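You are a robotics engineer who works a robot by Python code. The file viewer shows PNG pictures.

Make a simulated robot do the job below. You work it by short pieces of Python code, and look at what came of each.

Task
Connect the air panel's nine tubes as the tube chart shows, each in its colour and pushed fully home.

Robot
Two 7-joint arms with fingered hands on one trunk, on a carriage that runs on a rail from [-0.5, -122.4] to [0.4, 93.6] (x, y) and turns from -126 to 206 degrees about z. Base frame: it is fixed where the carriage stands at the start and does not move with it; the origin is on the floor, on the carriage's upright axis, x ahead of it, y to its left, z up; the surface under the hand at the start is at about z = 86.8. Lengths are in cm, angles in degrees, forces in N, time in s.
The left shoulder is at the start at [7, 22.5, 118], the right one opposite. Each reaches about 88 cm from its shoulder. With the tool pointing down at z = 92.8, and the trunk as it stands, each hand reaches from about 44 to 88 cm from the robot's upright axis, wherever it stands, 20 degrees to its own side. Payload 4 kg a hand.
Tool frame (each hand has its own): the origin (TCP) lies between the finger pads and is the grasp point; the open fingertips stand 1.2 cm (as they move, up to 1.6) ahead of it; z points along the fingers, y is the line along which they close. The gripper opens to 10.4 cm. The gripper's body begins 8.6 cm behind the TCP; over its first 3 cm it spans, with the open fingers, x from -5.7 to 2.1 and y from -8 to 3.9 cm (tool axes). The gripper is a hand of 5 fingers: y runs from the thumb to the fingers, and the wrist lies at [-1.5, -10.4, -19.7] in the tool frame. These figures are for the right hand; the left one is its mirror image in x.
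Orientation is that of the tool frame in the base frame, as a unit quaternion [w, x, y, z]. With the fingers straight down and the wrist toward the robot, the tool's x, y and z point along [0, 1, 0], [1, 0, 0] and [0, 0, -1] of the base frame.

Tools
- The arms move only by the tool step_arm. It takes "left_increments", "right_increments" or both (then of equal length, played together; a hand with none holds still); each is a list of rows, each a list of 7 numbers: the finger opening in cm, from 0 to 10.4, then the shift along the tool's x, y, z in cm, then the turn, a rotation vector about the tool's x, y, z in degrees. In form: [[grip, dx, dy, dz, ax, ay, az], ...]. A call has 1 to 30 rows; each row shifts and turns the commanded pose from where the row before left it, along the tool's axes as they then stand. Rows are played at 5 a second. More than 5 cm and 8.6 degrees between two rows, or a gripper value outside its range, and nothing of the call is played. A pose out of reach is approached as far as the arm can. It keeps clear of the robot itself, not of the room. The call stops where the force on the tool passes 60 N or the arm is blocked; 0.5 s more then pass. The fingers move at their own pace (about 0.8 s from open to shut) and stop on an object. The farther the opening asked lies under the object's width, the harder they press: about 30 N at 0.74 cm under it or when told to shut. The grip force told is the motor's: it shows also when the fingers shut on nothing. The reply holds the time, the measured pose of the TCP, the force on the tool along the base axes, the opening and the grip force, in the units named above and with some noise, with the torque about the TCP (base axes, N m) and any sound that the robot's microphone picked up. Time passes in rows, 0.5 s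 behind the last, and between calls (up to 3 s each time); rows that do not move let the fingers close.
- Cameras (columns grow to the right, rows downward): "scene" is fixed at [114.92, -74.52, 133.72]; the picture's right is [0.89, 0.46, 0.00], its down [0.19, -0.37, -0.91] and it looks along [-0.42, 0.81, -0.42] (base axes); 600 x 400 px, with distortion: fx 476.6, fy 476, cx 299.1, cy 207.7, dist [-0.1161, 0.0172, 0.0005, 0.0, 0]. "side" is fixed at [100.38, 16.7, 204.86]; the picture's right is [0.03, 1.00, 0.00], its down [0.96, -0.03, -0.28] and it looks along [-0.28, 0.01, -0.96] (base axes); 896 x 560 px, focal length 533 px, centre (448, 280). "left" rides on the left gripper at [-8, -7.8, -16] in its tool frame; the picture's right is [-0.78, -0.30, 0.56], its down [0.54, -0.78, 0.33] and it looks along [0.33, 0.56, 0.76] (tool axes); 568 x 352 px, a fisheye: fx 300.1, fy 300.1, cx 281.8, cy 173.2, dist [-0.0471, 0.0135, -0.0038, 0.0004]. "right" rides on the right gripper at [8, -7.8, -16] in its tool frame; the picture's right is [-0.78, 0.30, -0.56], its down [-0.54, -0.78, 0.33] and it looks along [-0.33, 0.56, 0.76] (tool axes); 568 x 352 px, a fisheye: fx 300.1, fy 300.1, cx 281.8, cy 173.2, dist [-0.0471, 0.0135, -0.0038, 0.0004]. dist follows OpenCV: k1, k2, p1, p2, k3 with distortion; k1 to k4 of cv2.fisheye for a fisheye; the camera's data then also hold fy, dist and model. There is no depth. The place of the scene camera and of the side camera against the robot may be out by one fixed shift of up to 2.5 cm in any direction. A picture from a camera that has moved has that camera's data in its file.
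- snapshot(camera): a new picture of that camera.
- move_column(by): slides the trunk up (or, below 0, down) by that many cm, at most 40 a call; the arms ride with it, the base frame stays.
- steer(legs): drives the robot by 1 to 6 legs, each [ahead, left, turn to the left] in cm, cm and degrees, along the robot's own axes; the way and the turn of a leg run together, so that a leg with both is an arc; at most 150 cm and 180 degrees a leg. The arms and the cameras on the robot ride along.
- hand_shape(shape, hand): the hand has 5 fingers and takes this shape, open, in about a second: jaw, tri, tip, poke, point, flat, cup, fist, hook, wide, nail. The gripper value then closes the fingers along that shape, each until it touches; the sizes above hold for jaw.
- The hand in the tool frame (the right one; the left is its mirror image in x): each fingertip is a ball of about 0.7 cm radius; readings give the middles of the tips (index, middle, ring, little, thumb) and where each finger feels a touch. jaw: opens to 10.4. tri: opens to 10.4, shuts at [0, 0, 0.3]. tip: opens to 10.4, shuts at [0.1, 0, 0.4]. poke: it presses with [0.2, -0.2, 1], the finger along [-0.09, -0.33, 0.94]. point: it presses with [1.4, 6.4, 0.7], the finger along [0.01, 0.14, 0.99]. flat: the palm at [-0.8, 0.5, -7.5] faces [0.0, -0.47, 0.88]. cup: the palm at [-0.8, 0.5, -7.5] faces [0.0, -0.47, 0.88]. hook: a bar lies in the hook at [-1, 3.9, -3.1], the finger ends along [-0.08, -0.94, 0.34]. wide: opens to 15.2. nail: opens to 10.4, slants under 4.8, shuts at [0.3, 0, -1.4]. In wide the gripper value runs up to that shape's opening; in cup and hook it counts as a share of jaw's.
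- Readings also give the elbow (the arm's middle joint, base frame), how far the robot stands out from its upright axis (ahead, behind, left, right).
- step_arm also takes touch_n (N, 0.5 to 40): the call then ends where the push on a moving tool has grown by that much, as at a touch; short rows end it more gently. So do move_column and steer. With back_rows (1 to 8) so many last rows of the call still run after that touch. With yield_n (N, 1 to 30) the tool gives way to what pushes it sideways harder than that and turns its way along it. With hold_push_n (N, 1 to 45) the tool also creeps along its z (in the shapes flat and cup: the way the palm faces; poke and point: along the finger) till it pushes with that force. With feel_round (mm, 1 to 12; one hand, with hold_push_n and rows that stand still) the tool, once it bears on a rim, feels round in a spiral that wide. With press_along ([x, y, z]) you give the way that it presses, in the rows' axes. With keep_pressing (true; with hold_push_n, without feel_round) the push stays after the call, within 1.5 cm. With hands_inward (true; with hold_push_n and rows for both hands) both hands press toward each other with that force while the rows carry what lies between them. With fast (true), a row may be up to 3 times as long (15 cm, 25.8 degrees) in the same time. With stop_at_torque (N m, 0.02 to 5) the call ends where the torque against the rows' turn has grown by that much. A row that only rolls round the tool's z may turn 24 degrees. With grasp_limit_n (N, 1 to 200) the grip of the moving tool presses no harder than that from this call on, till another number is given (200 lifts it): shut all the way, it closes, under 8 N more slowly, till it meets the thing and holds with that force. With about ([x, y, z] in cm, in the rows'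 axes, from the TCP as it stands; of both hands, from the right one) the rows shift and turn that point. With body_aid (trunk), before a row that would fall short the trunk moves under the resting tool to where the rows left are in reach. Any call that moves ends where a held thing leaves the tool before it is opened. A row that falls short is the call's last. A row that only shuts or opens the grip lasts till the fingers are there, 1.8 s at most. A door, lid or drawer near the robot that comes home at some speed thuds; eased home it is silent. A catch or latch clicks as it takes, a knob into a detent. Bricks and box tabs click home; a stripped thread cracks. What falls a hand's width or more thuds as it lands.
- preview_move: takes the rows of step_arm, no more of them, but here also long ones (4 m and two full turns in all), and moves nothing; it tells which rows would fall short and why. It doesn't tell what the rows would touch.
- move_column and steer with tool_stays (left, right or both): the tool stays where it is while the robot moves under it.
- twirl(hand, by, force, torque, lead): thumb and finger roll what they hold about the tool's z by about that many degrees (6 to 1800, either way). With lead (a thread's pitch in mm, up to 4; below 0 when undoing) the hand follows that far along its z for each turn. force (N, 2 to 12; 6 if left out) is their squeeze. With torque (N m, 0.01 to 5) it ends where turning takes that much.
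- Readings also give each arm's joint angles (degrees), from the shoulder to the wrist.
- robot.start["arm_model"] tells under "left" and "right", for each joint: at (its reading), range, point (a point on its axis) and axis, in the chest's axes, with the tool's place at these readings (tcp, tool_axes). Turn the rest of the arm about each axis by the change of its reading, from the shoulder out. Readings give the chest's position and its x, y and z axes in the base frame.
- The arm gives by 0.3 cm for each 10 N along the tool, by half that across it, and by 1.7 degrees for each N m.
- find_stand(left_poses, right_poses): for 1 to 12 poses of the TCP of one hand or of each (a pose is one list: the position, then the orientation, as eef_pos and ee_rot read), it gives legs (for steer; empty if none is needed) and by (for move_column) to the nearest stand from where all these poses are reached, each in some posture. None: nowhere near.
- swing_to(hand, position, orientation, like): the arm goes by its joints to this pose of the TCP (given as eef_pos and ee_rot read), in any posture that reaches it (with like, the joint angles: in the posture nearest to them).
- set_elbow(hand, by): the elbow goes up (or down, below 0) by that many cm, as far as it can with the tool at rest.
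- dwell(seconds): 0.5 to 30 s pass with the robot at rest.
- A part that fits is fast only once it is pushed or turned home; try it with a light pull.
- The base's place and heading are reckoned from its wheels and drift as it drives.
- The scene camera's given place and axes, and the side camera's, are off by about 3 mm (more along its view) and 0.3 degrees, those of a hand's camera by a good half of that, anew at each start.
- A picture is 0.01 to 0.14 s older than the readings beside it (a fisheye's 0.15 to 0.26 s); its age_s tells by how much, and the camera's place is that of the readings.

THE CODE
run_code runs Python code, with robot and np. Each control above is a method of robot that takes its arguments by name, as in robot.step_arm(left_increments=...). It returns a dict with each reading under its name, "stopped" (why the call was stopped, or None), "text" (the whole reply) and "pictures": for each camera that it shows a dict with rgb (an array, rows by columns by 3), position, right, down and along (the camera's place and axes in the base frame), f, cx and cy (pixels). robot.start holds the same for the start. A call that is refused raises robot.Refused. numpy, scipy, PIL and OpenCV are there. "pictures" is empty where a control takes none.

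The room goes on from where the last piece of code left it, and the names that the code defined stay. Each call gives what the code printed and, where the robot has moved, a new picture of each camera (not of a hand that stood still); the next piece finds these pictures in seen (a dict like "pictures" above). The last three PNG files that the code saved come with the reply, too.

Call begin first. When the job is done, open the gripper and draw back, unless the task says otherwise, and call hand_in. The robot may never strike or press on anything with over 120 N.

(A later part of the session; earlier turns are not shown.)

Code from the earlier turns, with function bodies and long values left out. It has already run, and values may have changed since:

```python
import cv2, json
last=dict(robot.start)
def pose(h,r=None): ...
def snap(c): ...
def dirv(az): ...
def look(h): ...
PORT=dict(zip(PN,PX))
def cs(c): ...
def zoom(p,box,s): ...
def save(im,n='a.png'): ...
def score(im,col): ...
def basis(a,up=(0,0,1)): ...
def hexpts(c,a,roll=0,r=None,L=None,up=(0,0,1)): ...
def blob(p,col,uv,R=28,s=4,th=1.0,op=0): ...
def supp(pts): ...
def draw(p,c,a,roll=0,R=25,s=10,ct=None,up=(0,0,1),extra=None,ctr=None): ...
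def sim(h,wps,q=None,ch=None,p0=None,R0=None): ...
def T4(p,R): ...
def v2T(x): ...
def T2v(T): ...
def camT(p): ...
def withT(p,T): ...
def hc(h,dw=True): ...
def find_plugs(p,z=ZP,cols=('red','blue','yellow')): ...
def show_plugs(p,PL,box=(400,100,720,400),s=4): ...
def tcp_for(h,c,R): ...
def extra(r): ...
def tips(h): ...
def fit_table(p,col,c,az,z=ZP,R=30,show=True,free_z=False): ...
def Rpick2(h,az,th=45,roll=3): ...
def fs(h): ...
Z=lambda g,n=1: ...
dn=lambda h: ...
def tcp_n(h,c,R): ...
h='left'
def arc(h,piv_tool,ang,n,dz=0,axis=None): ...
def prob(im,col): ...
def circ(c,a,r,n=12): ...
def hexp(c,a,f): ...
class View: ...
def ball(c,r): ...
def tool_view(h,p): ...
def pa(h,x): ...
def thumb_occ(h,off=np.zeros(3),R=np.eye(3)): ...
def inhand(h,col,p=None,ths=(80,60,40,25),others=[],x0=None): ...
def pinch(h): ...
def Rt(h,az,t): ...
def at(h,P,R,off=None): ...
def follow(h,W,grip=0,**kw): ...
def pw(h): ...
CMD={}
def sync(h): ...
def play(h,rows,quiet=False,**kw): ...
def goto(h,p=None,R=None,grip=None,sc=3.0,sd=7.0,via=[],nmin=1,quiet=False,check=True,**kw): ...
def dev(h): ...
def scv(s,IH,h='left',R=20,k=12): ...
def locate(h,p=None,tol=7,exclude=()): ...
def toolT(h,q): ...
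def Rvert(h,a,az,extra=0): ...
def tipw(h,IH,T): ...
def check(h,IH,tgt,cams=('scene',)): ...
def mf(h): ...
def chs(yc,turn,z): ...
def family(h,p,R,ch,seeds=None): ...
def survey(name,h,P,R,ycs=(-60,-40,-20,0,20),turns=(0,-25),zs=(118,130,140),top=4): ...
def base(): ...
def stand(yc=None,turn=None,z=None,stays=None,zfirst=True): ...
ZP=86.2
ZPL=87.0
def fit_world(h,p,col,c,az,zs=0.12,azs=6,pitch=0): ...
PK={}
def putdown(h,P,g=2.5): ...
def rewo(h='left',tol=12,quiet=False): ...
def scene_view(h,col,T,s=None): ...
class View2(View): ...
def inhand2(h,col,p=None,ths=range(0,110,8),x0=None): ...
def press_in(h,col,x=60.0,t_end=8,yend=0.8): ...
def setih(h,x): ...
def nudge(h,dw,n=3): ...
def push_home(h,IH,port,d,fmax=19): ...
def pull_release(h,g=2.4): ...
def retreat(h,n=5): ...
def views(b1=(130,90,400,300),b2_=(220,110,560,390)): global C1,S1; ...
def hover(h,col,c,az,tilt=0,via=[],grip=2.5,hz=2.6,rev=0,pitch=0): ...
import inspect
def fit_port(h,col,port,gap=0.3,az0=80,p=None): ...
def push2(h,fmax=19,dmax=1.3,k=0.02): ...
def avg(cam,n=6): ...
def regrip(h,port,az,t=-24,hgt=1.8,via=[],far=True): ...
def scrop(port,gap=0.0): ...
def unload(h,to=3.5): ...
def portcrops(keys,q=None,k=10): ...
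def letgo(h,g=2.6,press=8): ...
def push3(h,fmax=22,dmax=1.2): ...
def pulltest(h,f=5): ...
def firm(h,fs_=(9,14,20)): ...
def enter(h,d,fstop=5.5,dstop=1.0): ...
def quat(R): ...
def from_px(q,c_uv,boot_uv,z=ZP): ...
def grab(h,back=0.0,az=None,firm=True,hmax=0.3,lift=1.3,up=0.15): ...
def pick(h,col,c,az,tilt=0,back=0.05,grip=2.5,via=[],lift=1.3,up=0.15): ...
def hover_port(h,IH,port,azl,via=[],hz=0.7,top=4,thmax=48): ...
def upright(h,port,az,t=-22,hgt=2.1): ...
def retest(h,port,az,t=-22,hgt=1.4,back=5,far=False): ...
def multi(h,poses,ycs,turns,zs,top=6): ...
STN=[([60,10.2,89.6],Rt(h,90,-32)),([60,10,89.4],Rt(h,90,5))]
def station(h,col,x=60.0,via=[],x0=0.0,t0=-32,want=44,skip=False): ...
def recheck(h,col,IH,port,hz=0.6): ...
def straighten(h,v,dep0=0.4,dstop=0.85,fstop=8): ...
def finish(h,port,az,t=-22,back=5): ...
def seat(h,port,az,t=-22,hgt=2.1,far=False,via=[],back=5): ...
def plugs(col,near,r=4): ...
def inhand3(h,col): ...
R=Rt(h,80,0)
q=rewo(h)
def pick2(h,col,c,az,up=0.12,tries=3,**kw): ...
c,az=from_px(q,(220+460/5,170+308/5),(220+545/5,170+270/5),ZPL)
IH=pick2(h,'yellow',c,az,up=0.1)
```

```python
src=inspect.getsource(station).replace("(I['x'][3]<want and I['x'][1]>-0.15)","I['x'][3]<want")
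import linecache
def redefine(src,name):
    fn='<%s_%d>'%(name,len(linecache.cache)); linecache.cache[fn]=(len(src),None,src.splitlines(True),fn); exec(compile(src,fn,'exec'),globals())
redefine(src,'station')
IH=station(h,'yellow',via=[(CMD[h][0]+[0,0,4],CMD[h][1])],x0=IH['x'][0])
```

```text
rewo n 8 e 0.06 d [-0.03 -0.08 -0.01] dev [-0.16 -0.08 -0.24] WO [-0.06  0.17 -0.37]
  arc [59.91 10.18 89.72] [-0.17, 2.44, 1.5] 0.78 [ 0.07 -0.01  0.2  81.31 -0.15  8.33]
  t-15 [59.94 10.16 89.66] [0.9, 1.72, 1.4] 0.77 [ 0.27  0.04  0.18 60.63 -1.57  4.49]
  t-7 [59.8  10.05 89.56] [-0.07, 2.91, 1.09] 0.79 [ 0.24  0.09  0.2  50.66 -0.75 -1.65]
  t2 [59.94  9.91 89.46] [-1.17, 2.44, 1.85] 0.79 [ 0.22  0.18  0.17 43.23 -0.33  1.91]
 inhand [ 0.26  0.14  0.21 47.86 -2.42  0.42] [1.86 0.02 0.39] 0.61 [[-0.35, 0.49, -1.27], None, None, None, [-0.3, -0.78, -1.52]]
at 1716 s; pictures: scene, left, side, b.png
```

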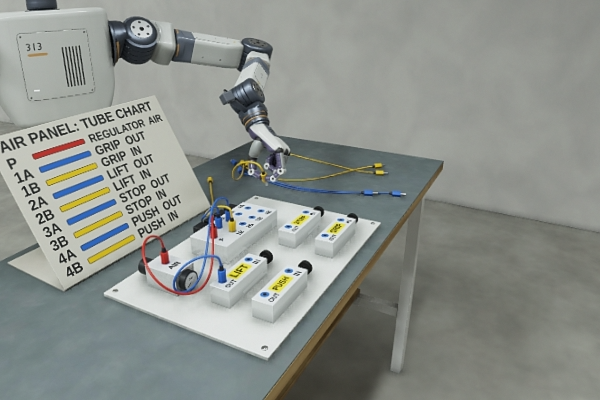

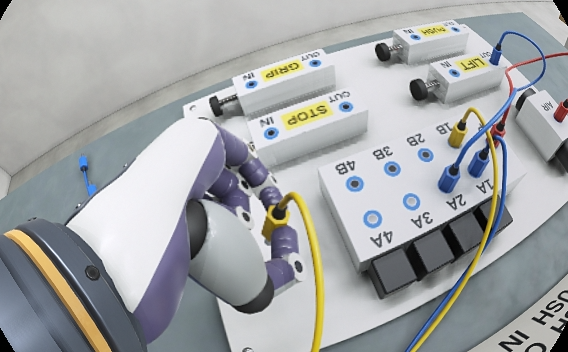

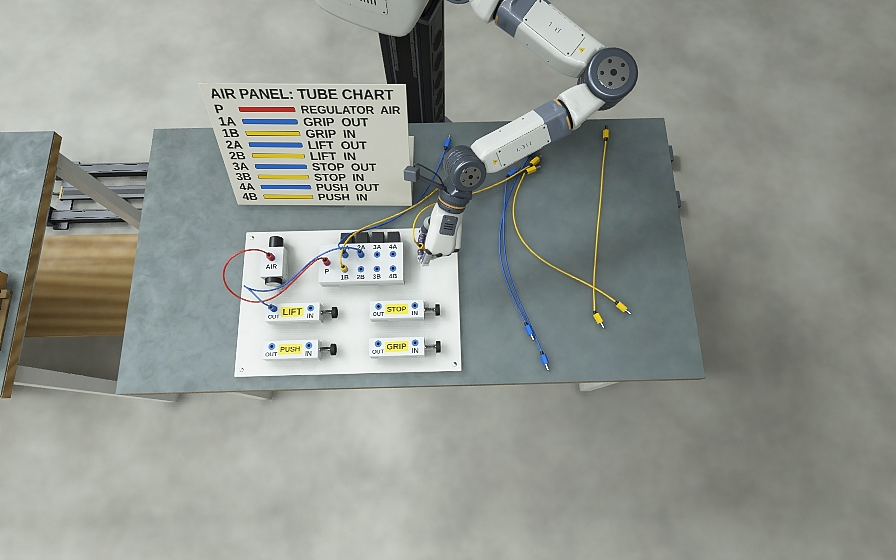

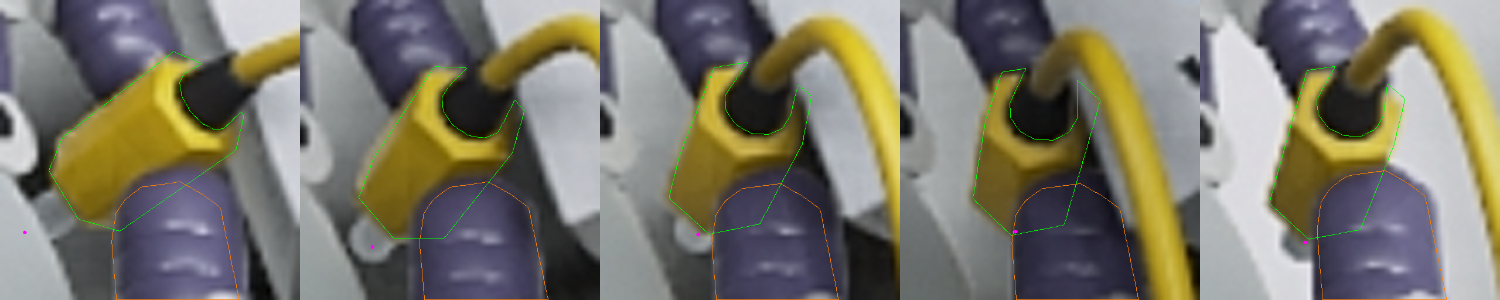

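```python
R=Rt(h,70,-40); R2=Rt(h,55,-46)
goto(h,at(h,[70,0,104],R2),R2,via=[(at(h,[63,13,103],R),R)],sc=1.2,sd=5)
goto(h,at(h,[65.5,0.5,98.5],R2),R2,sc=1.2); rewo(h)
IH=inhand2(h,'yellow',x0=IH['x']); print(IH['x'],last[h+'_grip_width']); save(np.hstack([IH['img'],scv(avg('scene',3),IH,R=16,k=16)]))
S1=avg('side',3); save(zoom(S1,(400,110,600,290),4),'b.png')
```

```text
rewo n 5 e 0.08 d [ 0.   -0.03  0.06] dev [ 0.17  0.11 -0.16] WO [-0.05  0.14 -0.32]
[ 0.32  0.1   0.21 48.73 -1.21  1.81] 0.61
at 1723 s; pictures: scene, left, side, a.png, b.png
```

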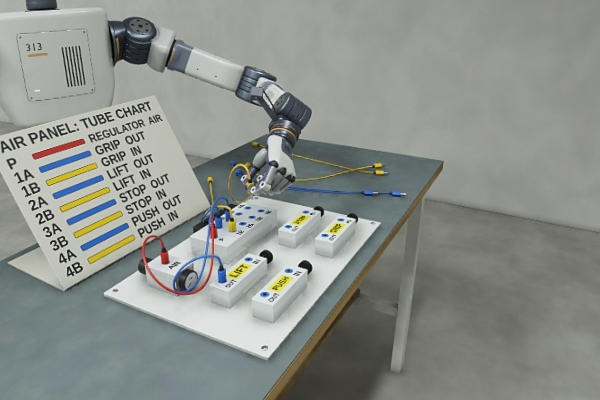

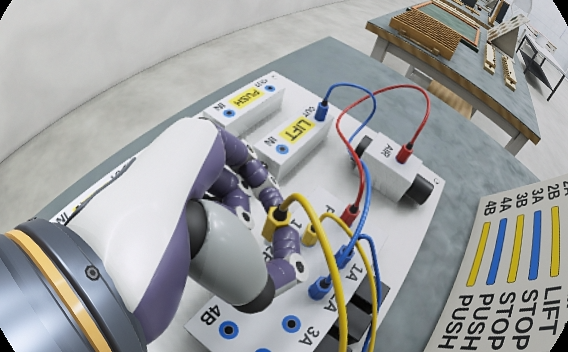

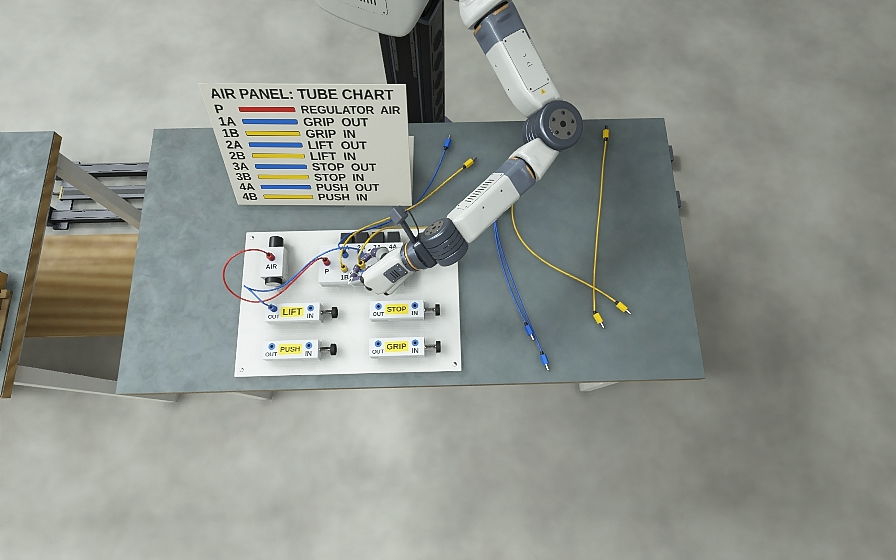

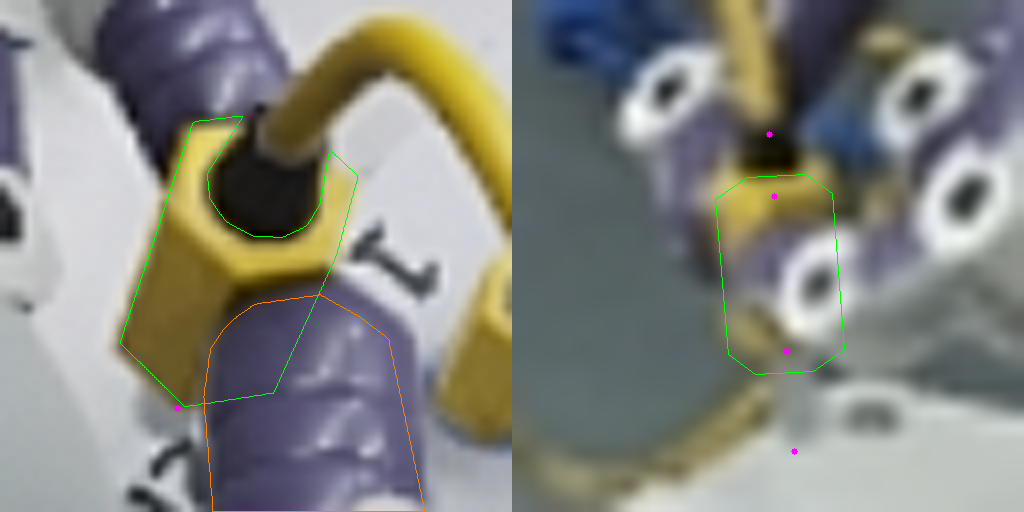

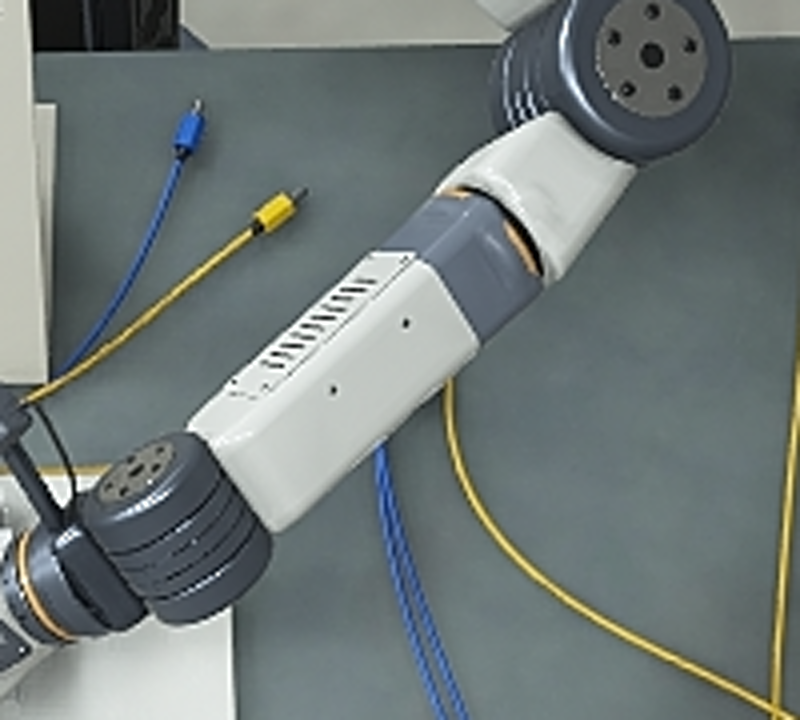

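```python
d,im=hover_port(h,IH,'2B',52,top=3,thmax=52); save(im)
```

```text
hand tilt 48.7
{'err': 0.0, 'lim': 53, 'chart': 14.2, 'table': 9.8, 'q': array([ 41.,  49., -50.,  78., 111., -43.,  -1.])}
 n 7 d [-0.04 -0.04  1.36]
 n 5 d [ 0.02 -0.01  0.68] [-0.3, -1.1, -0.2] 0.61
at 1726 s; pictures: scene, left, side, a.png
```

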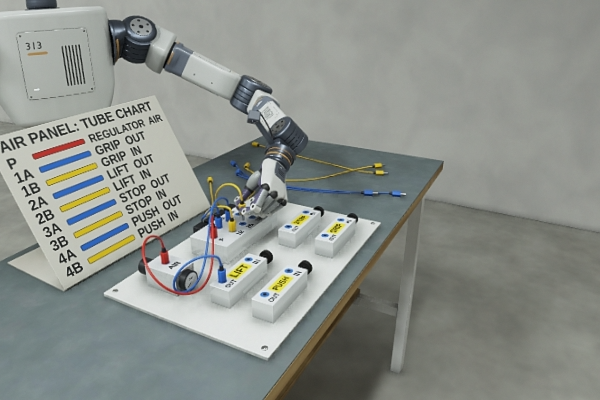

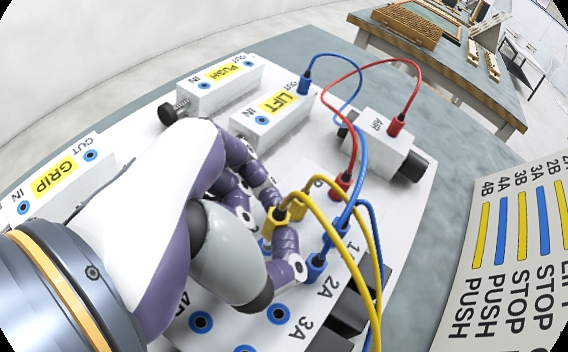

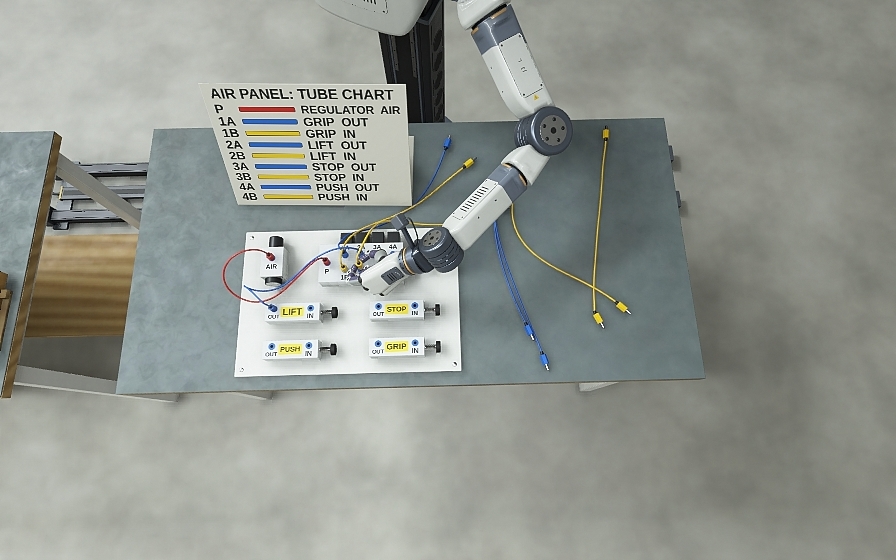

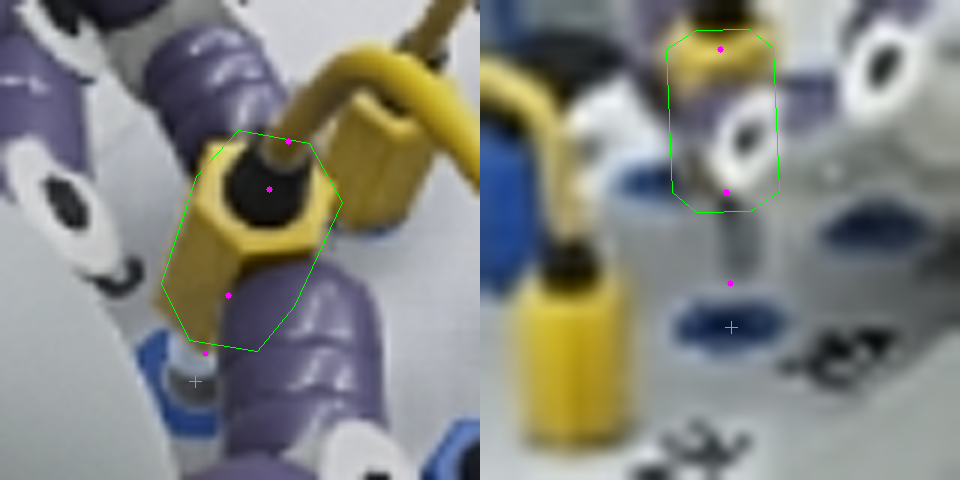

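```python
def bias(IH,dth=2.7): x=IH['x'].copy(); x[3]+=dth; return setih(h,x)
def enter2(h,d,az,dstop=0.9):
    zt=pose(h)[0][2]-d[2]; log=[]; why='?'; L=dirv(az)[:2]
    F,s_=nudge(h,[0,0,-(d[2]-0.15)]); c0=CMD[h][0][:2].copy(); st_=0
    for i in range(22):
        dep=zt-pose(h)[0][2]; f=F[:2].copy(); dz=0.15
        if dep>0.22: f=f-L*(f@L)*0.8
        dl=np.clip(0.04*f,-.12,.12) if np.linalg.norm(CMD[h][0][:2]-c0)<0.5 else np.zeros(2)
        if F[2]>4.3 and 0.2<dep<0.65 and st_<2: dl=dl+L*0.15; dz=0.04; st_+=1
        F,s_=nudge(h,np.r_[dl,-dz]); dep=zt-pose(h)[0][2]; tq=np.linalg.norm(last[h+'_wrist_torque']); w=last[h+'_grip_width']
        log.append(f'{dep:.2f}:{F[2]:.1f}/{F[:2]@L:.1f}')
        if w<0.15: why='slip'; break
        if tq>0.25: why='torque'; break
        if dep>dstop: why='in'; break
        if F[2]>6.5 or (F[2]>5 and dep<0.2): why='in' if dep>0.65 else 'rim'; break
    print(' enter',' '.join(log),why,'w',w,'tq',round(tq,2),'moved',CMD[h][0][:2]-c0,[i for i,t_ in enumerate(last.get(h+'_touch') or []) if t_]); return why,dep
IH=bias(IH); d,im=hover_port(h,IH,'2B',52,top=1.3,thmax=53)
why,dep=enter2(h,d,52); save(np.vstack([im,check(h,IH,PORT['2B'])[2]]))
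```

```text
hand tilt 51.4
{'err': 0.0, 'lim': 50, 'chart': 13.9, 'table': 9.0, 'q': array([ 40.,  48., -48.,  76., 114., -44.,  -4.])}
 n 7 d [ 0.12 -0.08  1.32]
 n 5 d [-0.06  0.03  0.59] [-0.7, -0.4, 0.2] 0.61
 enter -0.09:-0.2/-0.0 0.21:-0.2/-0.2 0.26:1.6/-0.2 0.09:3.3/-1.2 0.42:3.0/-0.8 0.43:3.4/-0.6 0.67:3.9/-0.6 0.95:3.3/-1.0 in w 0.67 tq 0.02 moved [ 0.09 -0.14] [0, 4]
at 1738 s; pictures: scene, left, side, a.png
```

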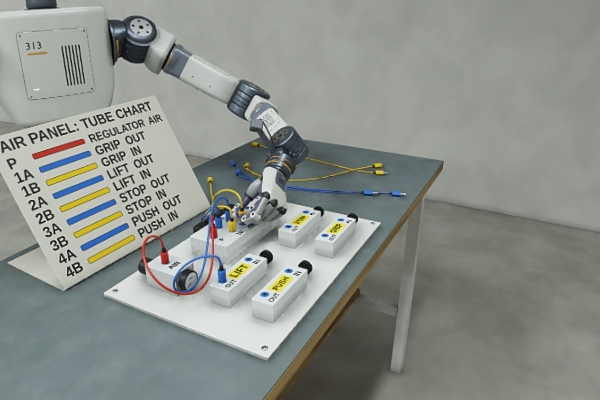

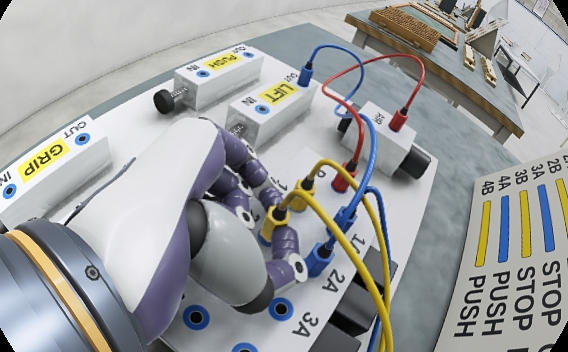

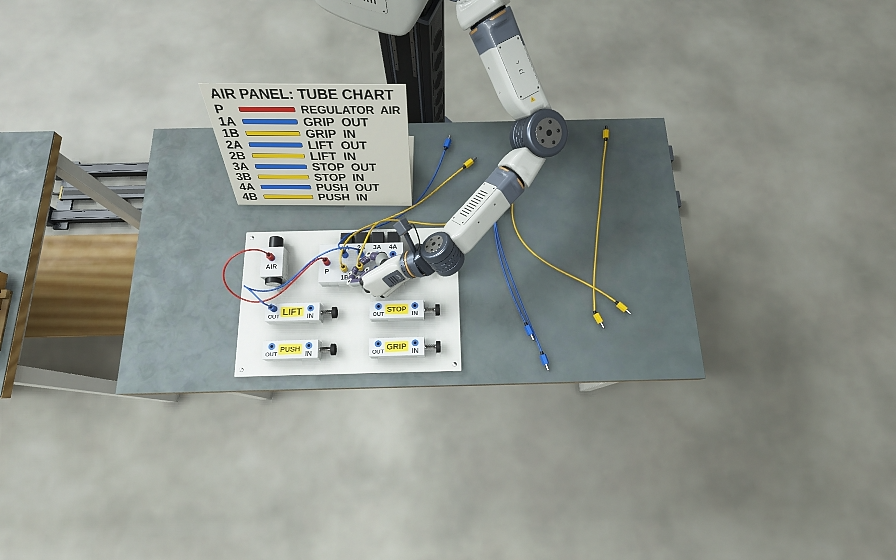

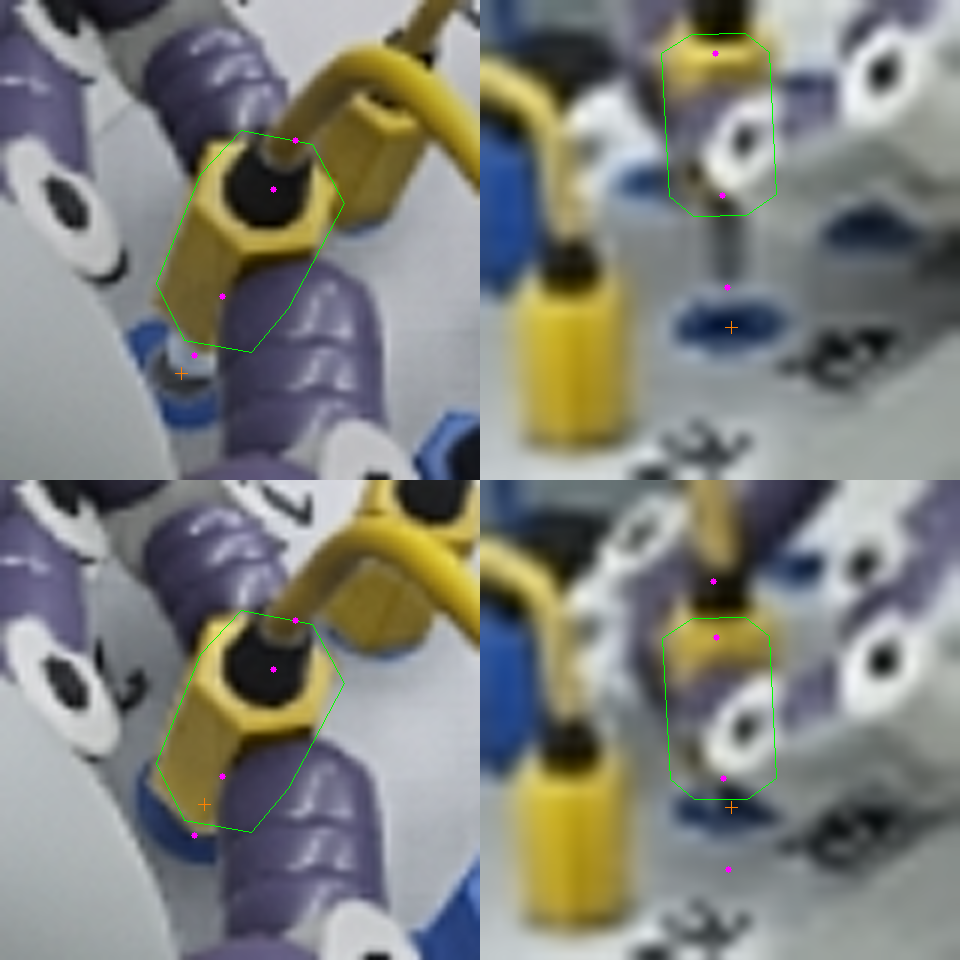

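```python
ims=upright(h,'2B',52,t=-24,hgt=2.0)
fast=seat(h,'2B',52,t=-24,hgt=2.0)
if fast:
    goto(h,CMD[h][0]+[3,3,5],sc=1.2,touch_n=3); R=Rt(h,75,0); goto(h,at(h,[62,42,100],R),R,via=[(at(h,[68,18,103],R),R)],sc=2.5)
    S1=avg('side',3); save(zoom(S1,(320,110,660,390),3),'b.png')
```

```text
upright [-0.11  0.13  0.56] None
rewo n 4 e 0.12 d [ 0.23  0.09 -0.07] dev [-0.02 -0.08  0.14] WO [ 0.17  0.23 -0.38]
 shut [-0.33  0.68  0.51] 0.84 [[-0.35, 0.53, -1.18], None, None, None, [-0.17, -0.82, -1.39]]
 firm ['9N w0.73 F[-0.1 -0.3  1.2]', '14N w0.73 F[-0.2 -0.6  1.1]', '20N w0.65 F[-0.   0.3  1.2]'] [[-0.12, 0.47, -0.88], None, None, None, [-0.05, -0.77, -1.03]]
  >> ['heard: snap']
 push 0.05:4/1 0.34:7/1 0.31:9/2 0.22:11/1 0.85:9/2* 0.88:13/1 0.90:15/3 1.06:19/1 1.07:21/1 1.23:22/2 force w 0.86
rewo n 4 e 0.04 d [-0.28 -0.08 -0.02] dev [ 0.1  -0.08  0.15] WO [-0.11  0.15 -0.41]
 shut [-0.01  0.27 -0.19] 0.84 [[-0.32, 0.43, -1.12], None, None, None, [-0.17, -0.88, -1.37]]
 firm ['9N w0.69 F[-1.   0.9  0.9]', '14N w0.65 F[-0.4  0.2 -0.4]', '20N w0.61 F[-1.3 -0.1  0.6]'] [[-0.03, 0.42, -0.83], None, None, None, [0.1, -0.92, -1.05]]
 pull 0.01:-1.4 -0.01:-4.1 0.03:-6.6 w 0.45
2B FAST
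 retreat [-0.6, -0.1, -0.4] None
at 1805 s; pictures: scene, left, side, a.png, b.png
```

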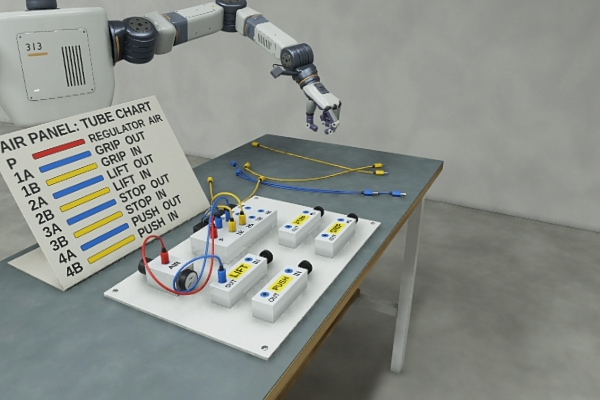

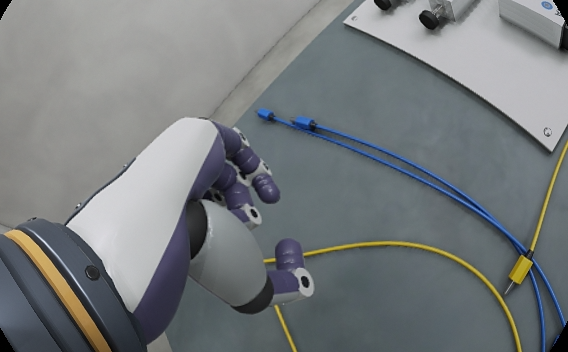

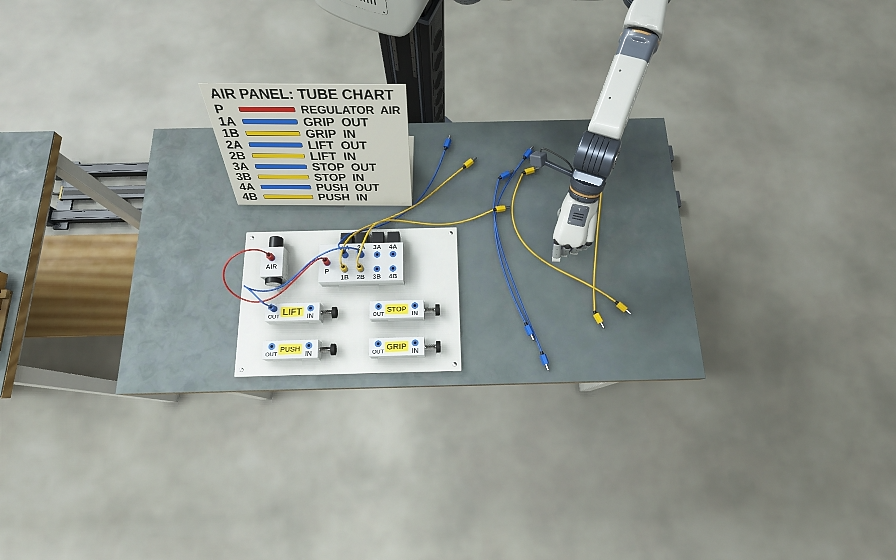

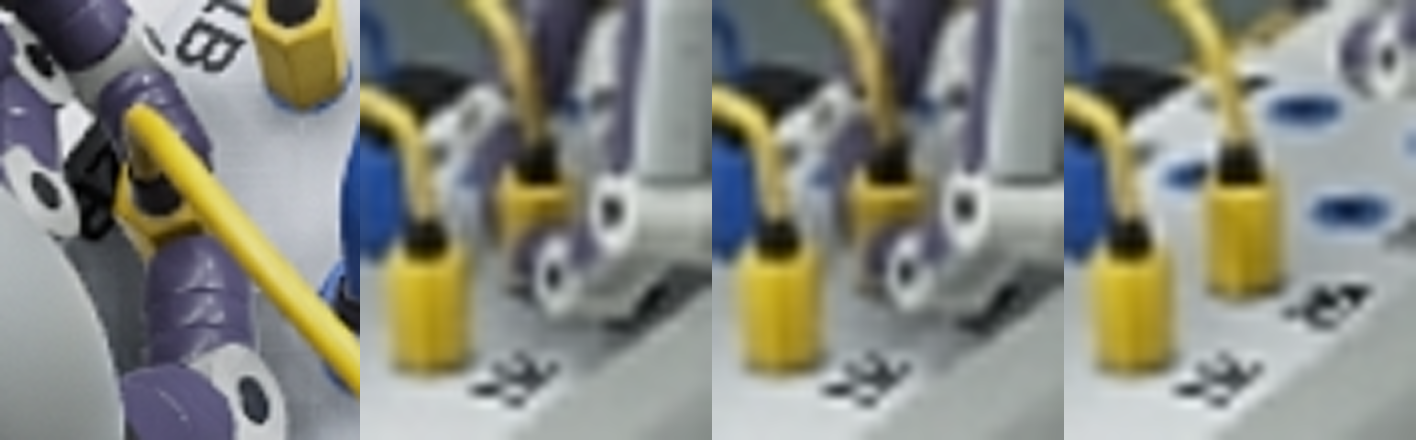

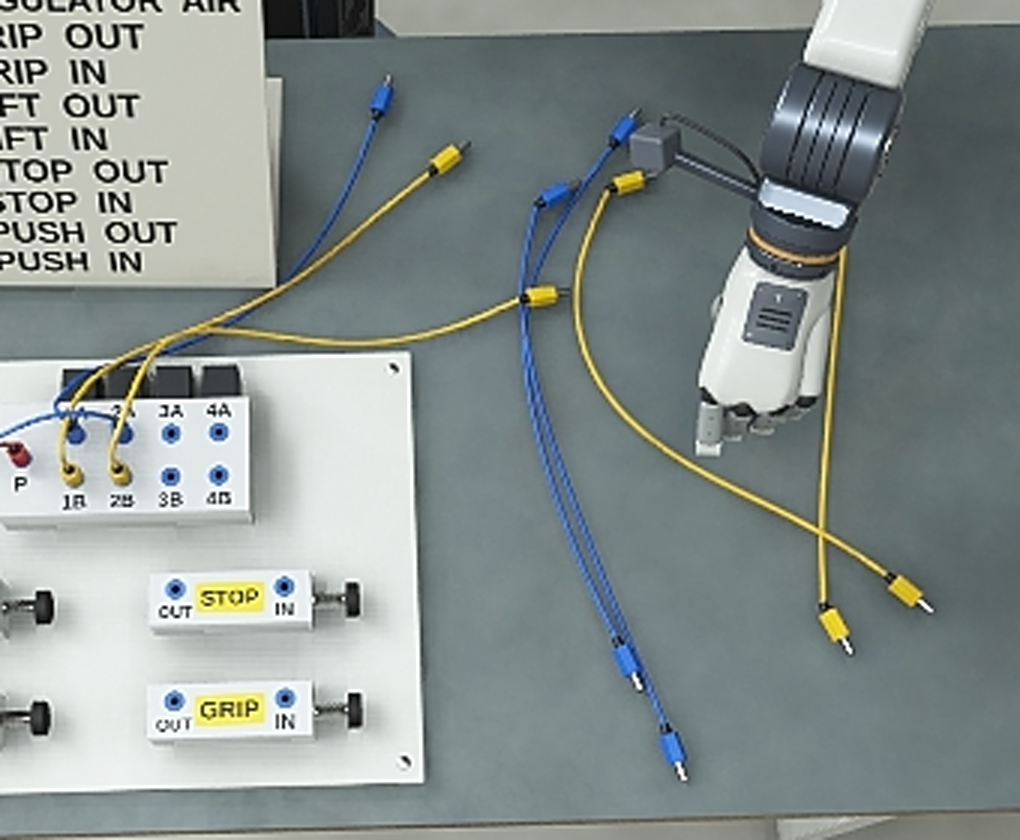

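```python
pl=plugs('yellow',[48.5,32],3); c=pl[0]['c']
res=multi(h,[(c,Rt(h,97,0))]+STN+[(PORT['LI']+[0,0,2.5],Rt(h,60,-48)),(PORT['LI']+[0,0,1.2],Rt(h,60,-22))],(-12,-4,4),(-25,),(126,132))
_,yc,t_,z_,_=res[0]
R=Rt(h,85,0); goto(h,at(h,[58,32,100],R),R); stand(yc,t_,z_,stays='left'); rewo(h)
IH=pick2(h,'yellow',c[:2],97,up=0.1,back=-0.05,grip=2.2); print(last['left_joint angles'])
```

```text
{'col': 'yellow', 'c': array([48.66, 32.18, 86.25]), 'az': 108, 'q': np.float64(1.1), 'A': 59}
   (31, -4, -25, 132, [(31, 10.8), (41, 9.7), (35, 7.3), (38, 5.1), (59, 8.3)])
   (28, -12, -25, 132, [(28, 10.8), (46, 9.7), (35, 7.1), (38, 7.3), (63, 6.4)])
   (25, 4, -25, 132, [(25, 10.8), (39, 9.7), (38, 7.3), (34, 7.8), (50, 10.4)])
   (23, -4, -25, 126, [(23, 10.8), (33, 9.7), (28, 7.1), (41, 3.8), (64, 5.5)])
   (18, -12, -25, 126, [(34, 10.8), (38, 9.7), (28, 6.8), (18, 5.4), (35, 5.6)])
   (16, 4, -25, 126, [(16, 10.8), (32, 9.7), (31, 7.3), (48, 6.3), (55, 8.8)])
stand [  0.08  -3.97 -25.  ] [  0.    -4.07 132.06] clear (18.9, 25.7) (33.6, 46.8) elbow [24.77, 46.07, 137.48]
rewo n 5 e 0.05 d [ 0.17 -0.03 -0.22] dev [ 0.01 -0.03  0.01] WO [ 0.06  0.11 -0.62]
{'err': 0.0, 'lim': 17, 'chart': 10.8, 'table': 12.4, 'q': array([  69.,   99., -130.,  113.,   -9.,  -35.,  119.])}
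plug [48.86 32.14 86.16] 107.4 roll -15 shift [ 0.2  -0.04 -0.04] [ 0.11  0.15 -0.17]
pressed [48.77 32.   86.3 ] [None, None, None, None, None]
shut up -0.01 0.83 [[-0.21, 0.66, -1.47], None, None, None, [-0.24, -0.85, -1.4]]
 w [0.73, 0.67, 0.67] [[-0.22, 0.52, -1.28], None, None, None, [-0.23, -0.89, -1.41]]
 inhand [ 0.13 -0.16  0.1  85.74 -1.97 16.3 ]
 quality cz -1.34 n -0.16 w 0.67
[65.7, 98.6, -124.6, 116.8, 0.6, -43.6, 120.5]
at 1829 s; pictures: scene, right, left, side, a.png
```

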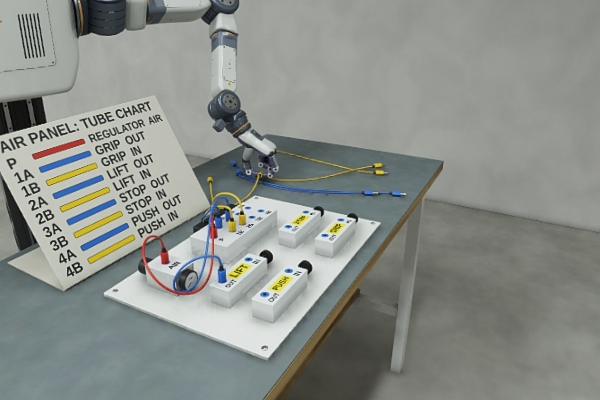

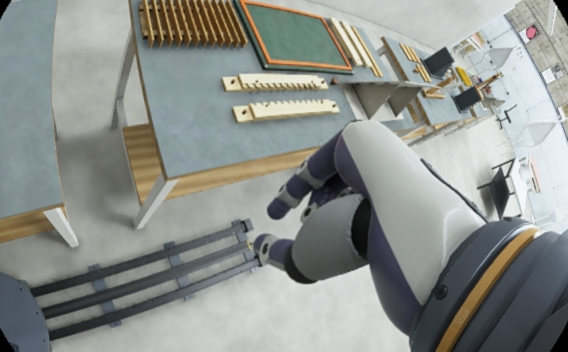

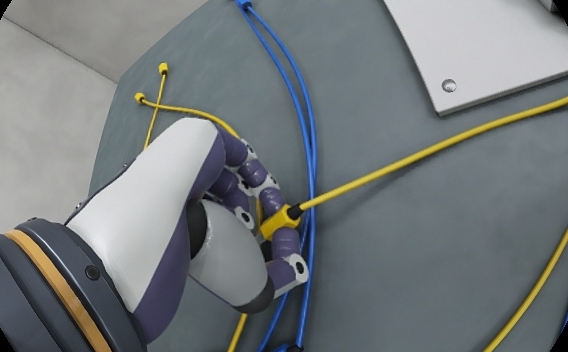

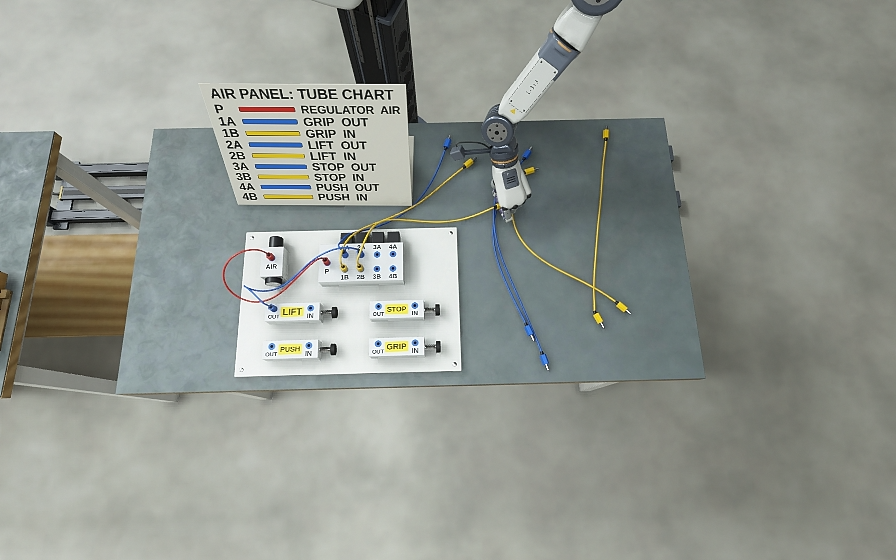

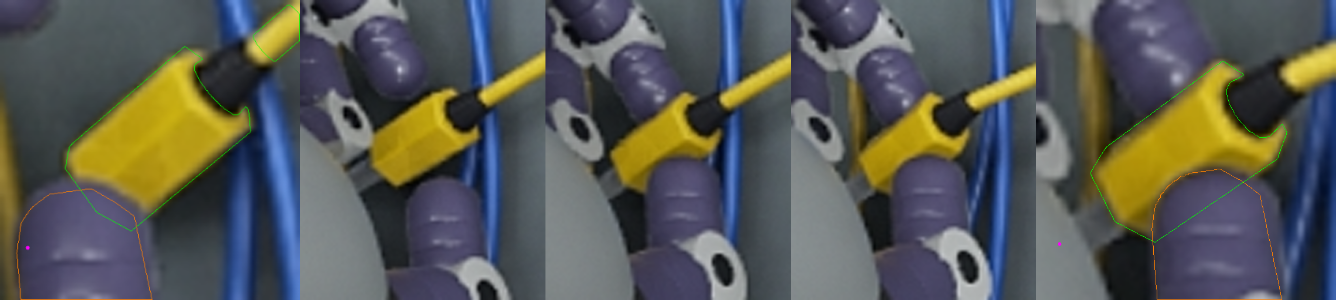

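```python
IH=station(h,'yellow',via=[(CMD[h][0]+[0,0,4],CMD[h][1]),(at(h,[58,22,94],Rt(h,95,-20)),Rt(h,95,-20))],x0=IH['x'][0]); print(last['left_joint angles'])
```

```text
rewo n 9 e 0.07 d [-0.06  0.1   0.28] dev [-0.23 -0.04 -0.15] WO [ 0.    0.21 -0.35]
  arc [59.89 10.26 89.49] [0.38, 1.91, 1.35] 0.62 [ 0.03 -0.12  0.15 74.94  0.86 10.49]
  t-15 [59.9  10.22 89.46] [-0.72, 2.62, 2.04] 0.65 [ 0.23 -0.14  0.18 56.65 -2.89 -3.62]
  t-7 [59.99 10.16 89.55] [-0.45, 2.96, 1.61] 0.62 [ 0.21 -0.05  0.19 50.09 -0.66 -7.3 ]
  t2 [59.97 10.29 89.34] [-0.43, 2.76, 2.22] 0.62 [ 0.12  0.1   0.2  39.   -0.07 -4.09]
 inhand [-0.03  0.08  0.18 48.8  -0.99 -3.03] [1.68 0.02 0.22] 0.54 [[-0.27, 0.55, -1.25], None, None, None, [-0.17, -0.75, -1.34]]
[78.3, 85.9, -115.5, 110.1, 24.0, -22.7, 104.5]
at 1851 s; pictures: scene, left, side, b.png
```

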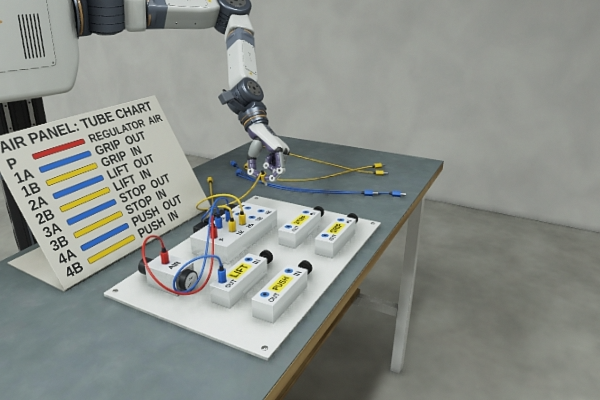

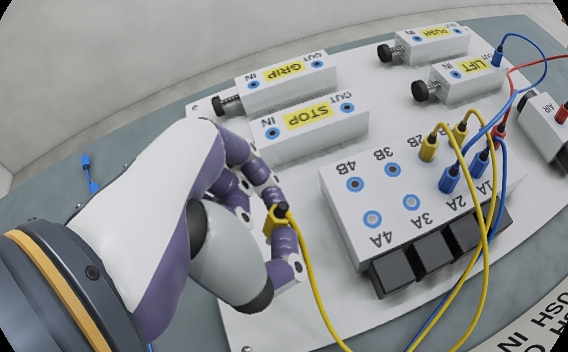

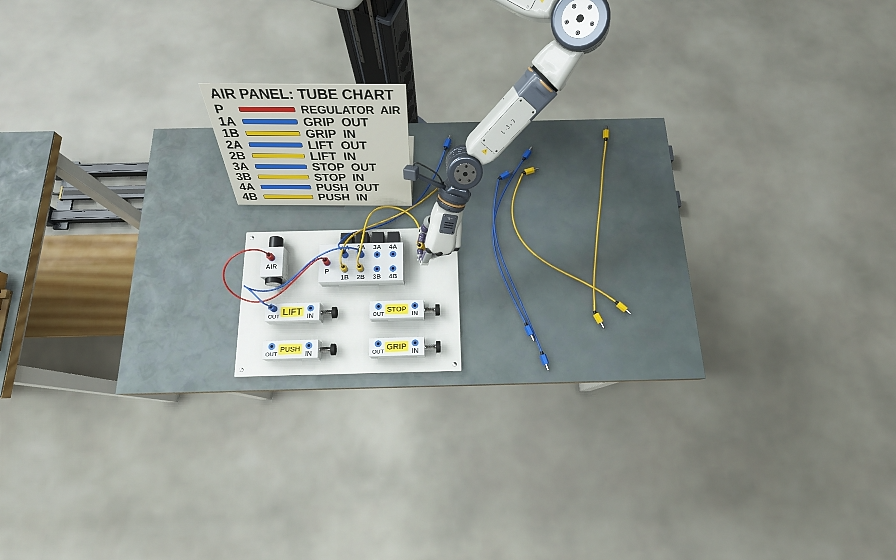

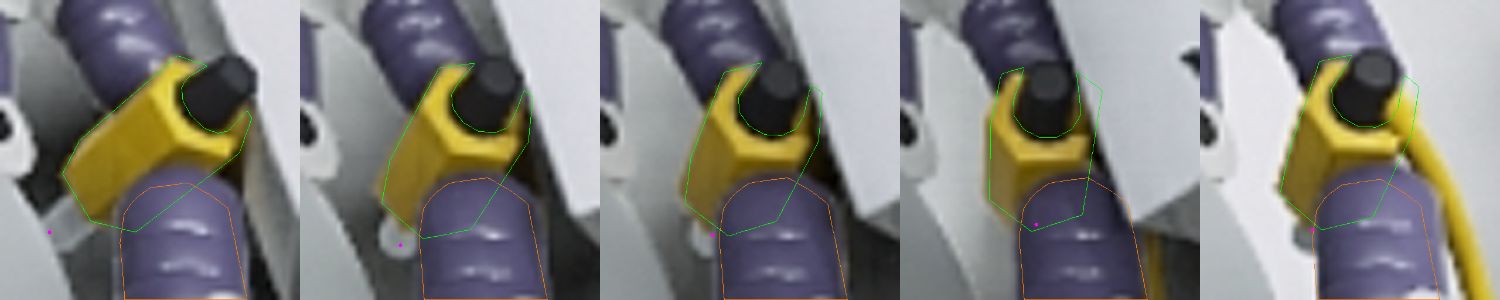

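```python
Ca=avg('scene',4); a=zoom(Ca,(185,150,295,240),7); b=zoom(look(h),(230,170,400,352),3.46); H=min(a.shape[0],b.shape[0]); save(np.hstack([a[:H],b[:H]]))
```

```text
at 1851 s; pictures: scene, side, a.png
```

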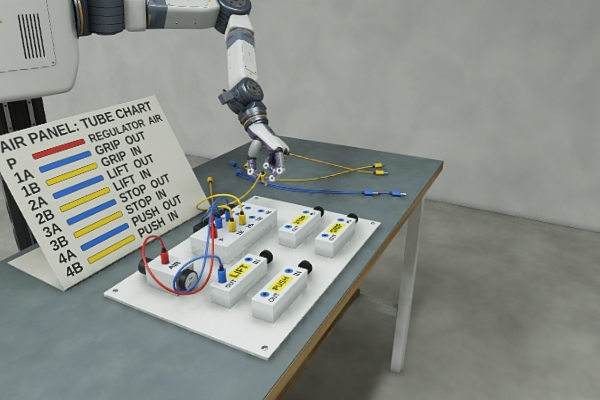

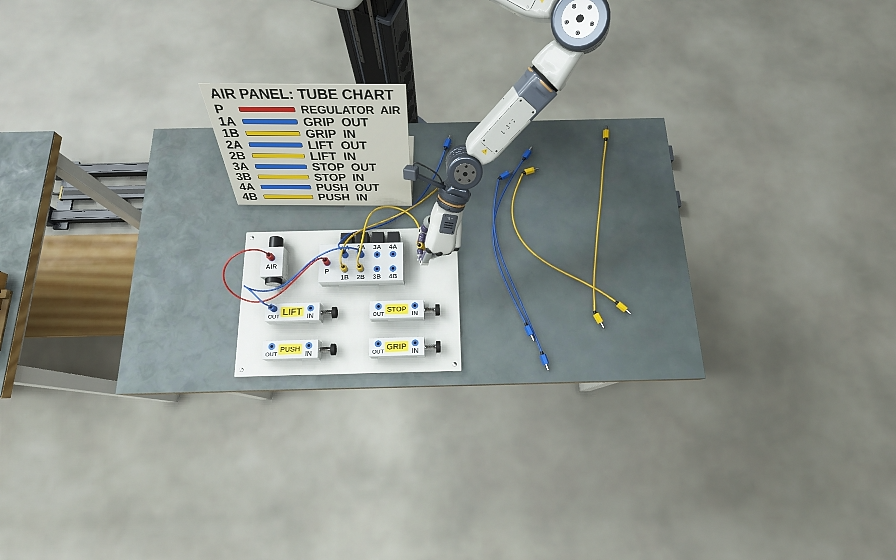

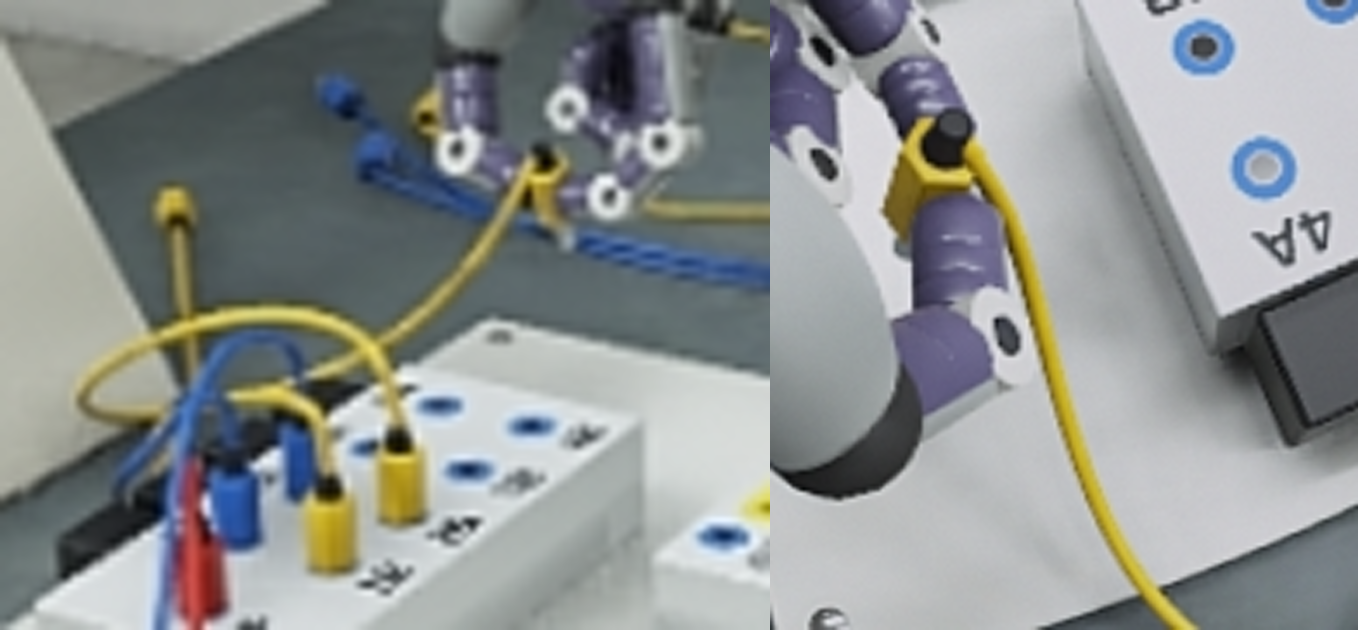

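```python
R=Rt(h,90,-35); R2=Rt(h,62,-46)
W=[(at(h,[61,12,108],R),R),(at(h,[62,-4,113],R),R),(at(h,[68,-14,110],R2),R2),(at(h,[74,-12,104],R2),R2),(at(h,[73.3,-11.2,98],R2),R2)]
print(sim(h,W)); goto(h,*W[-1],via=W[:-1],sc=1.5,sd=4); rewo(h)
IH=inhand2(h,'yellow',x0=IH['x']); print(IH['x'],last[h+'_grip_width']); IH=bias(IH,2); save(np.hstack([IH['img'] if 'img' in IH else cv2.resize(zoom(snap(h),(245,190,315,260),4),(512,512)),scv(avg('scene',3),IH,R=16,k=16)]))
```

```text
{'err': 0.001, 'lim': 23, 'chart': 9.4, 'table': 16.9, 'q': array([ 63.,  44., -81.,  58., 135., -33., -11.])}
rewo: only 1
[ 0.17  0.09  0.19 48.78 -0.3   0.96] 0.54
at 1861 s; pictures: scene, left, side, a.png
```

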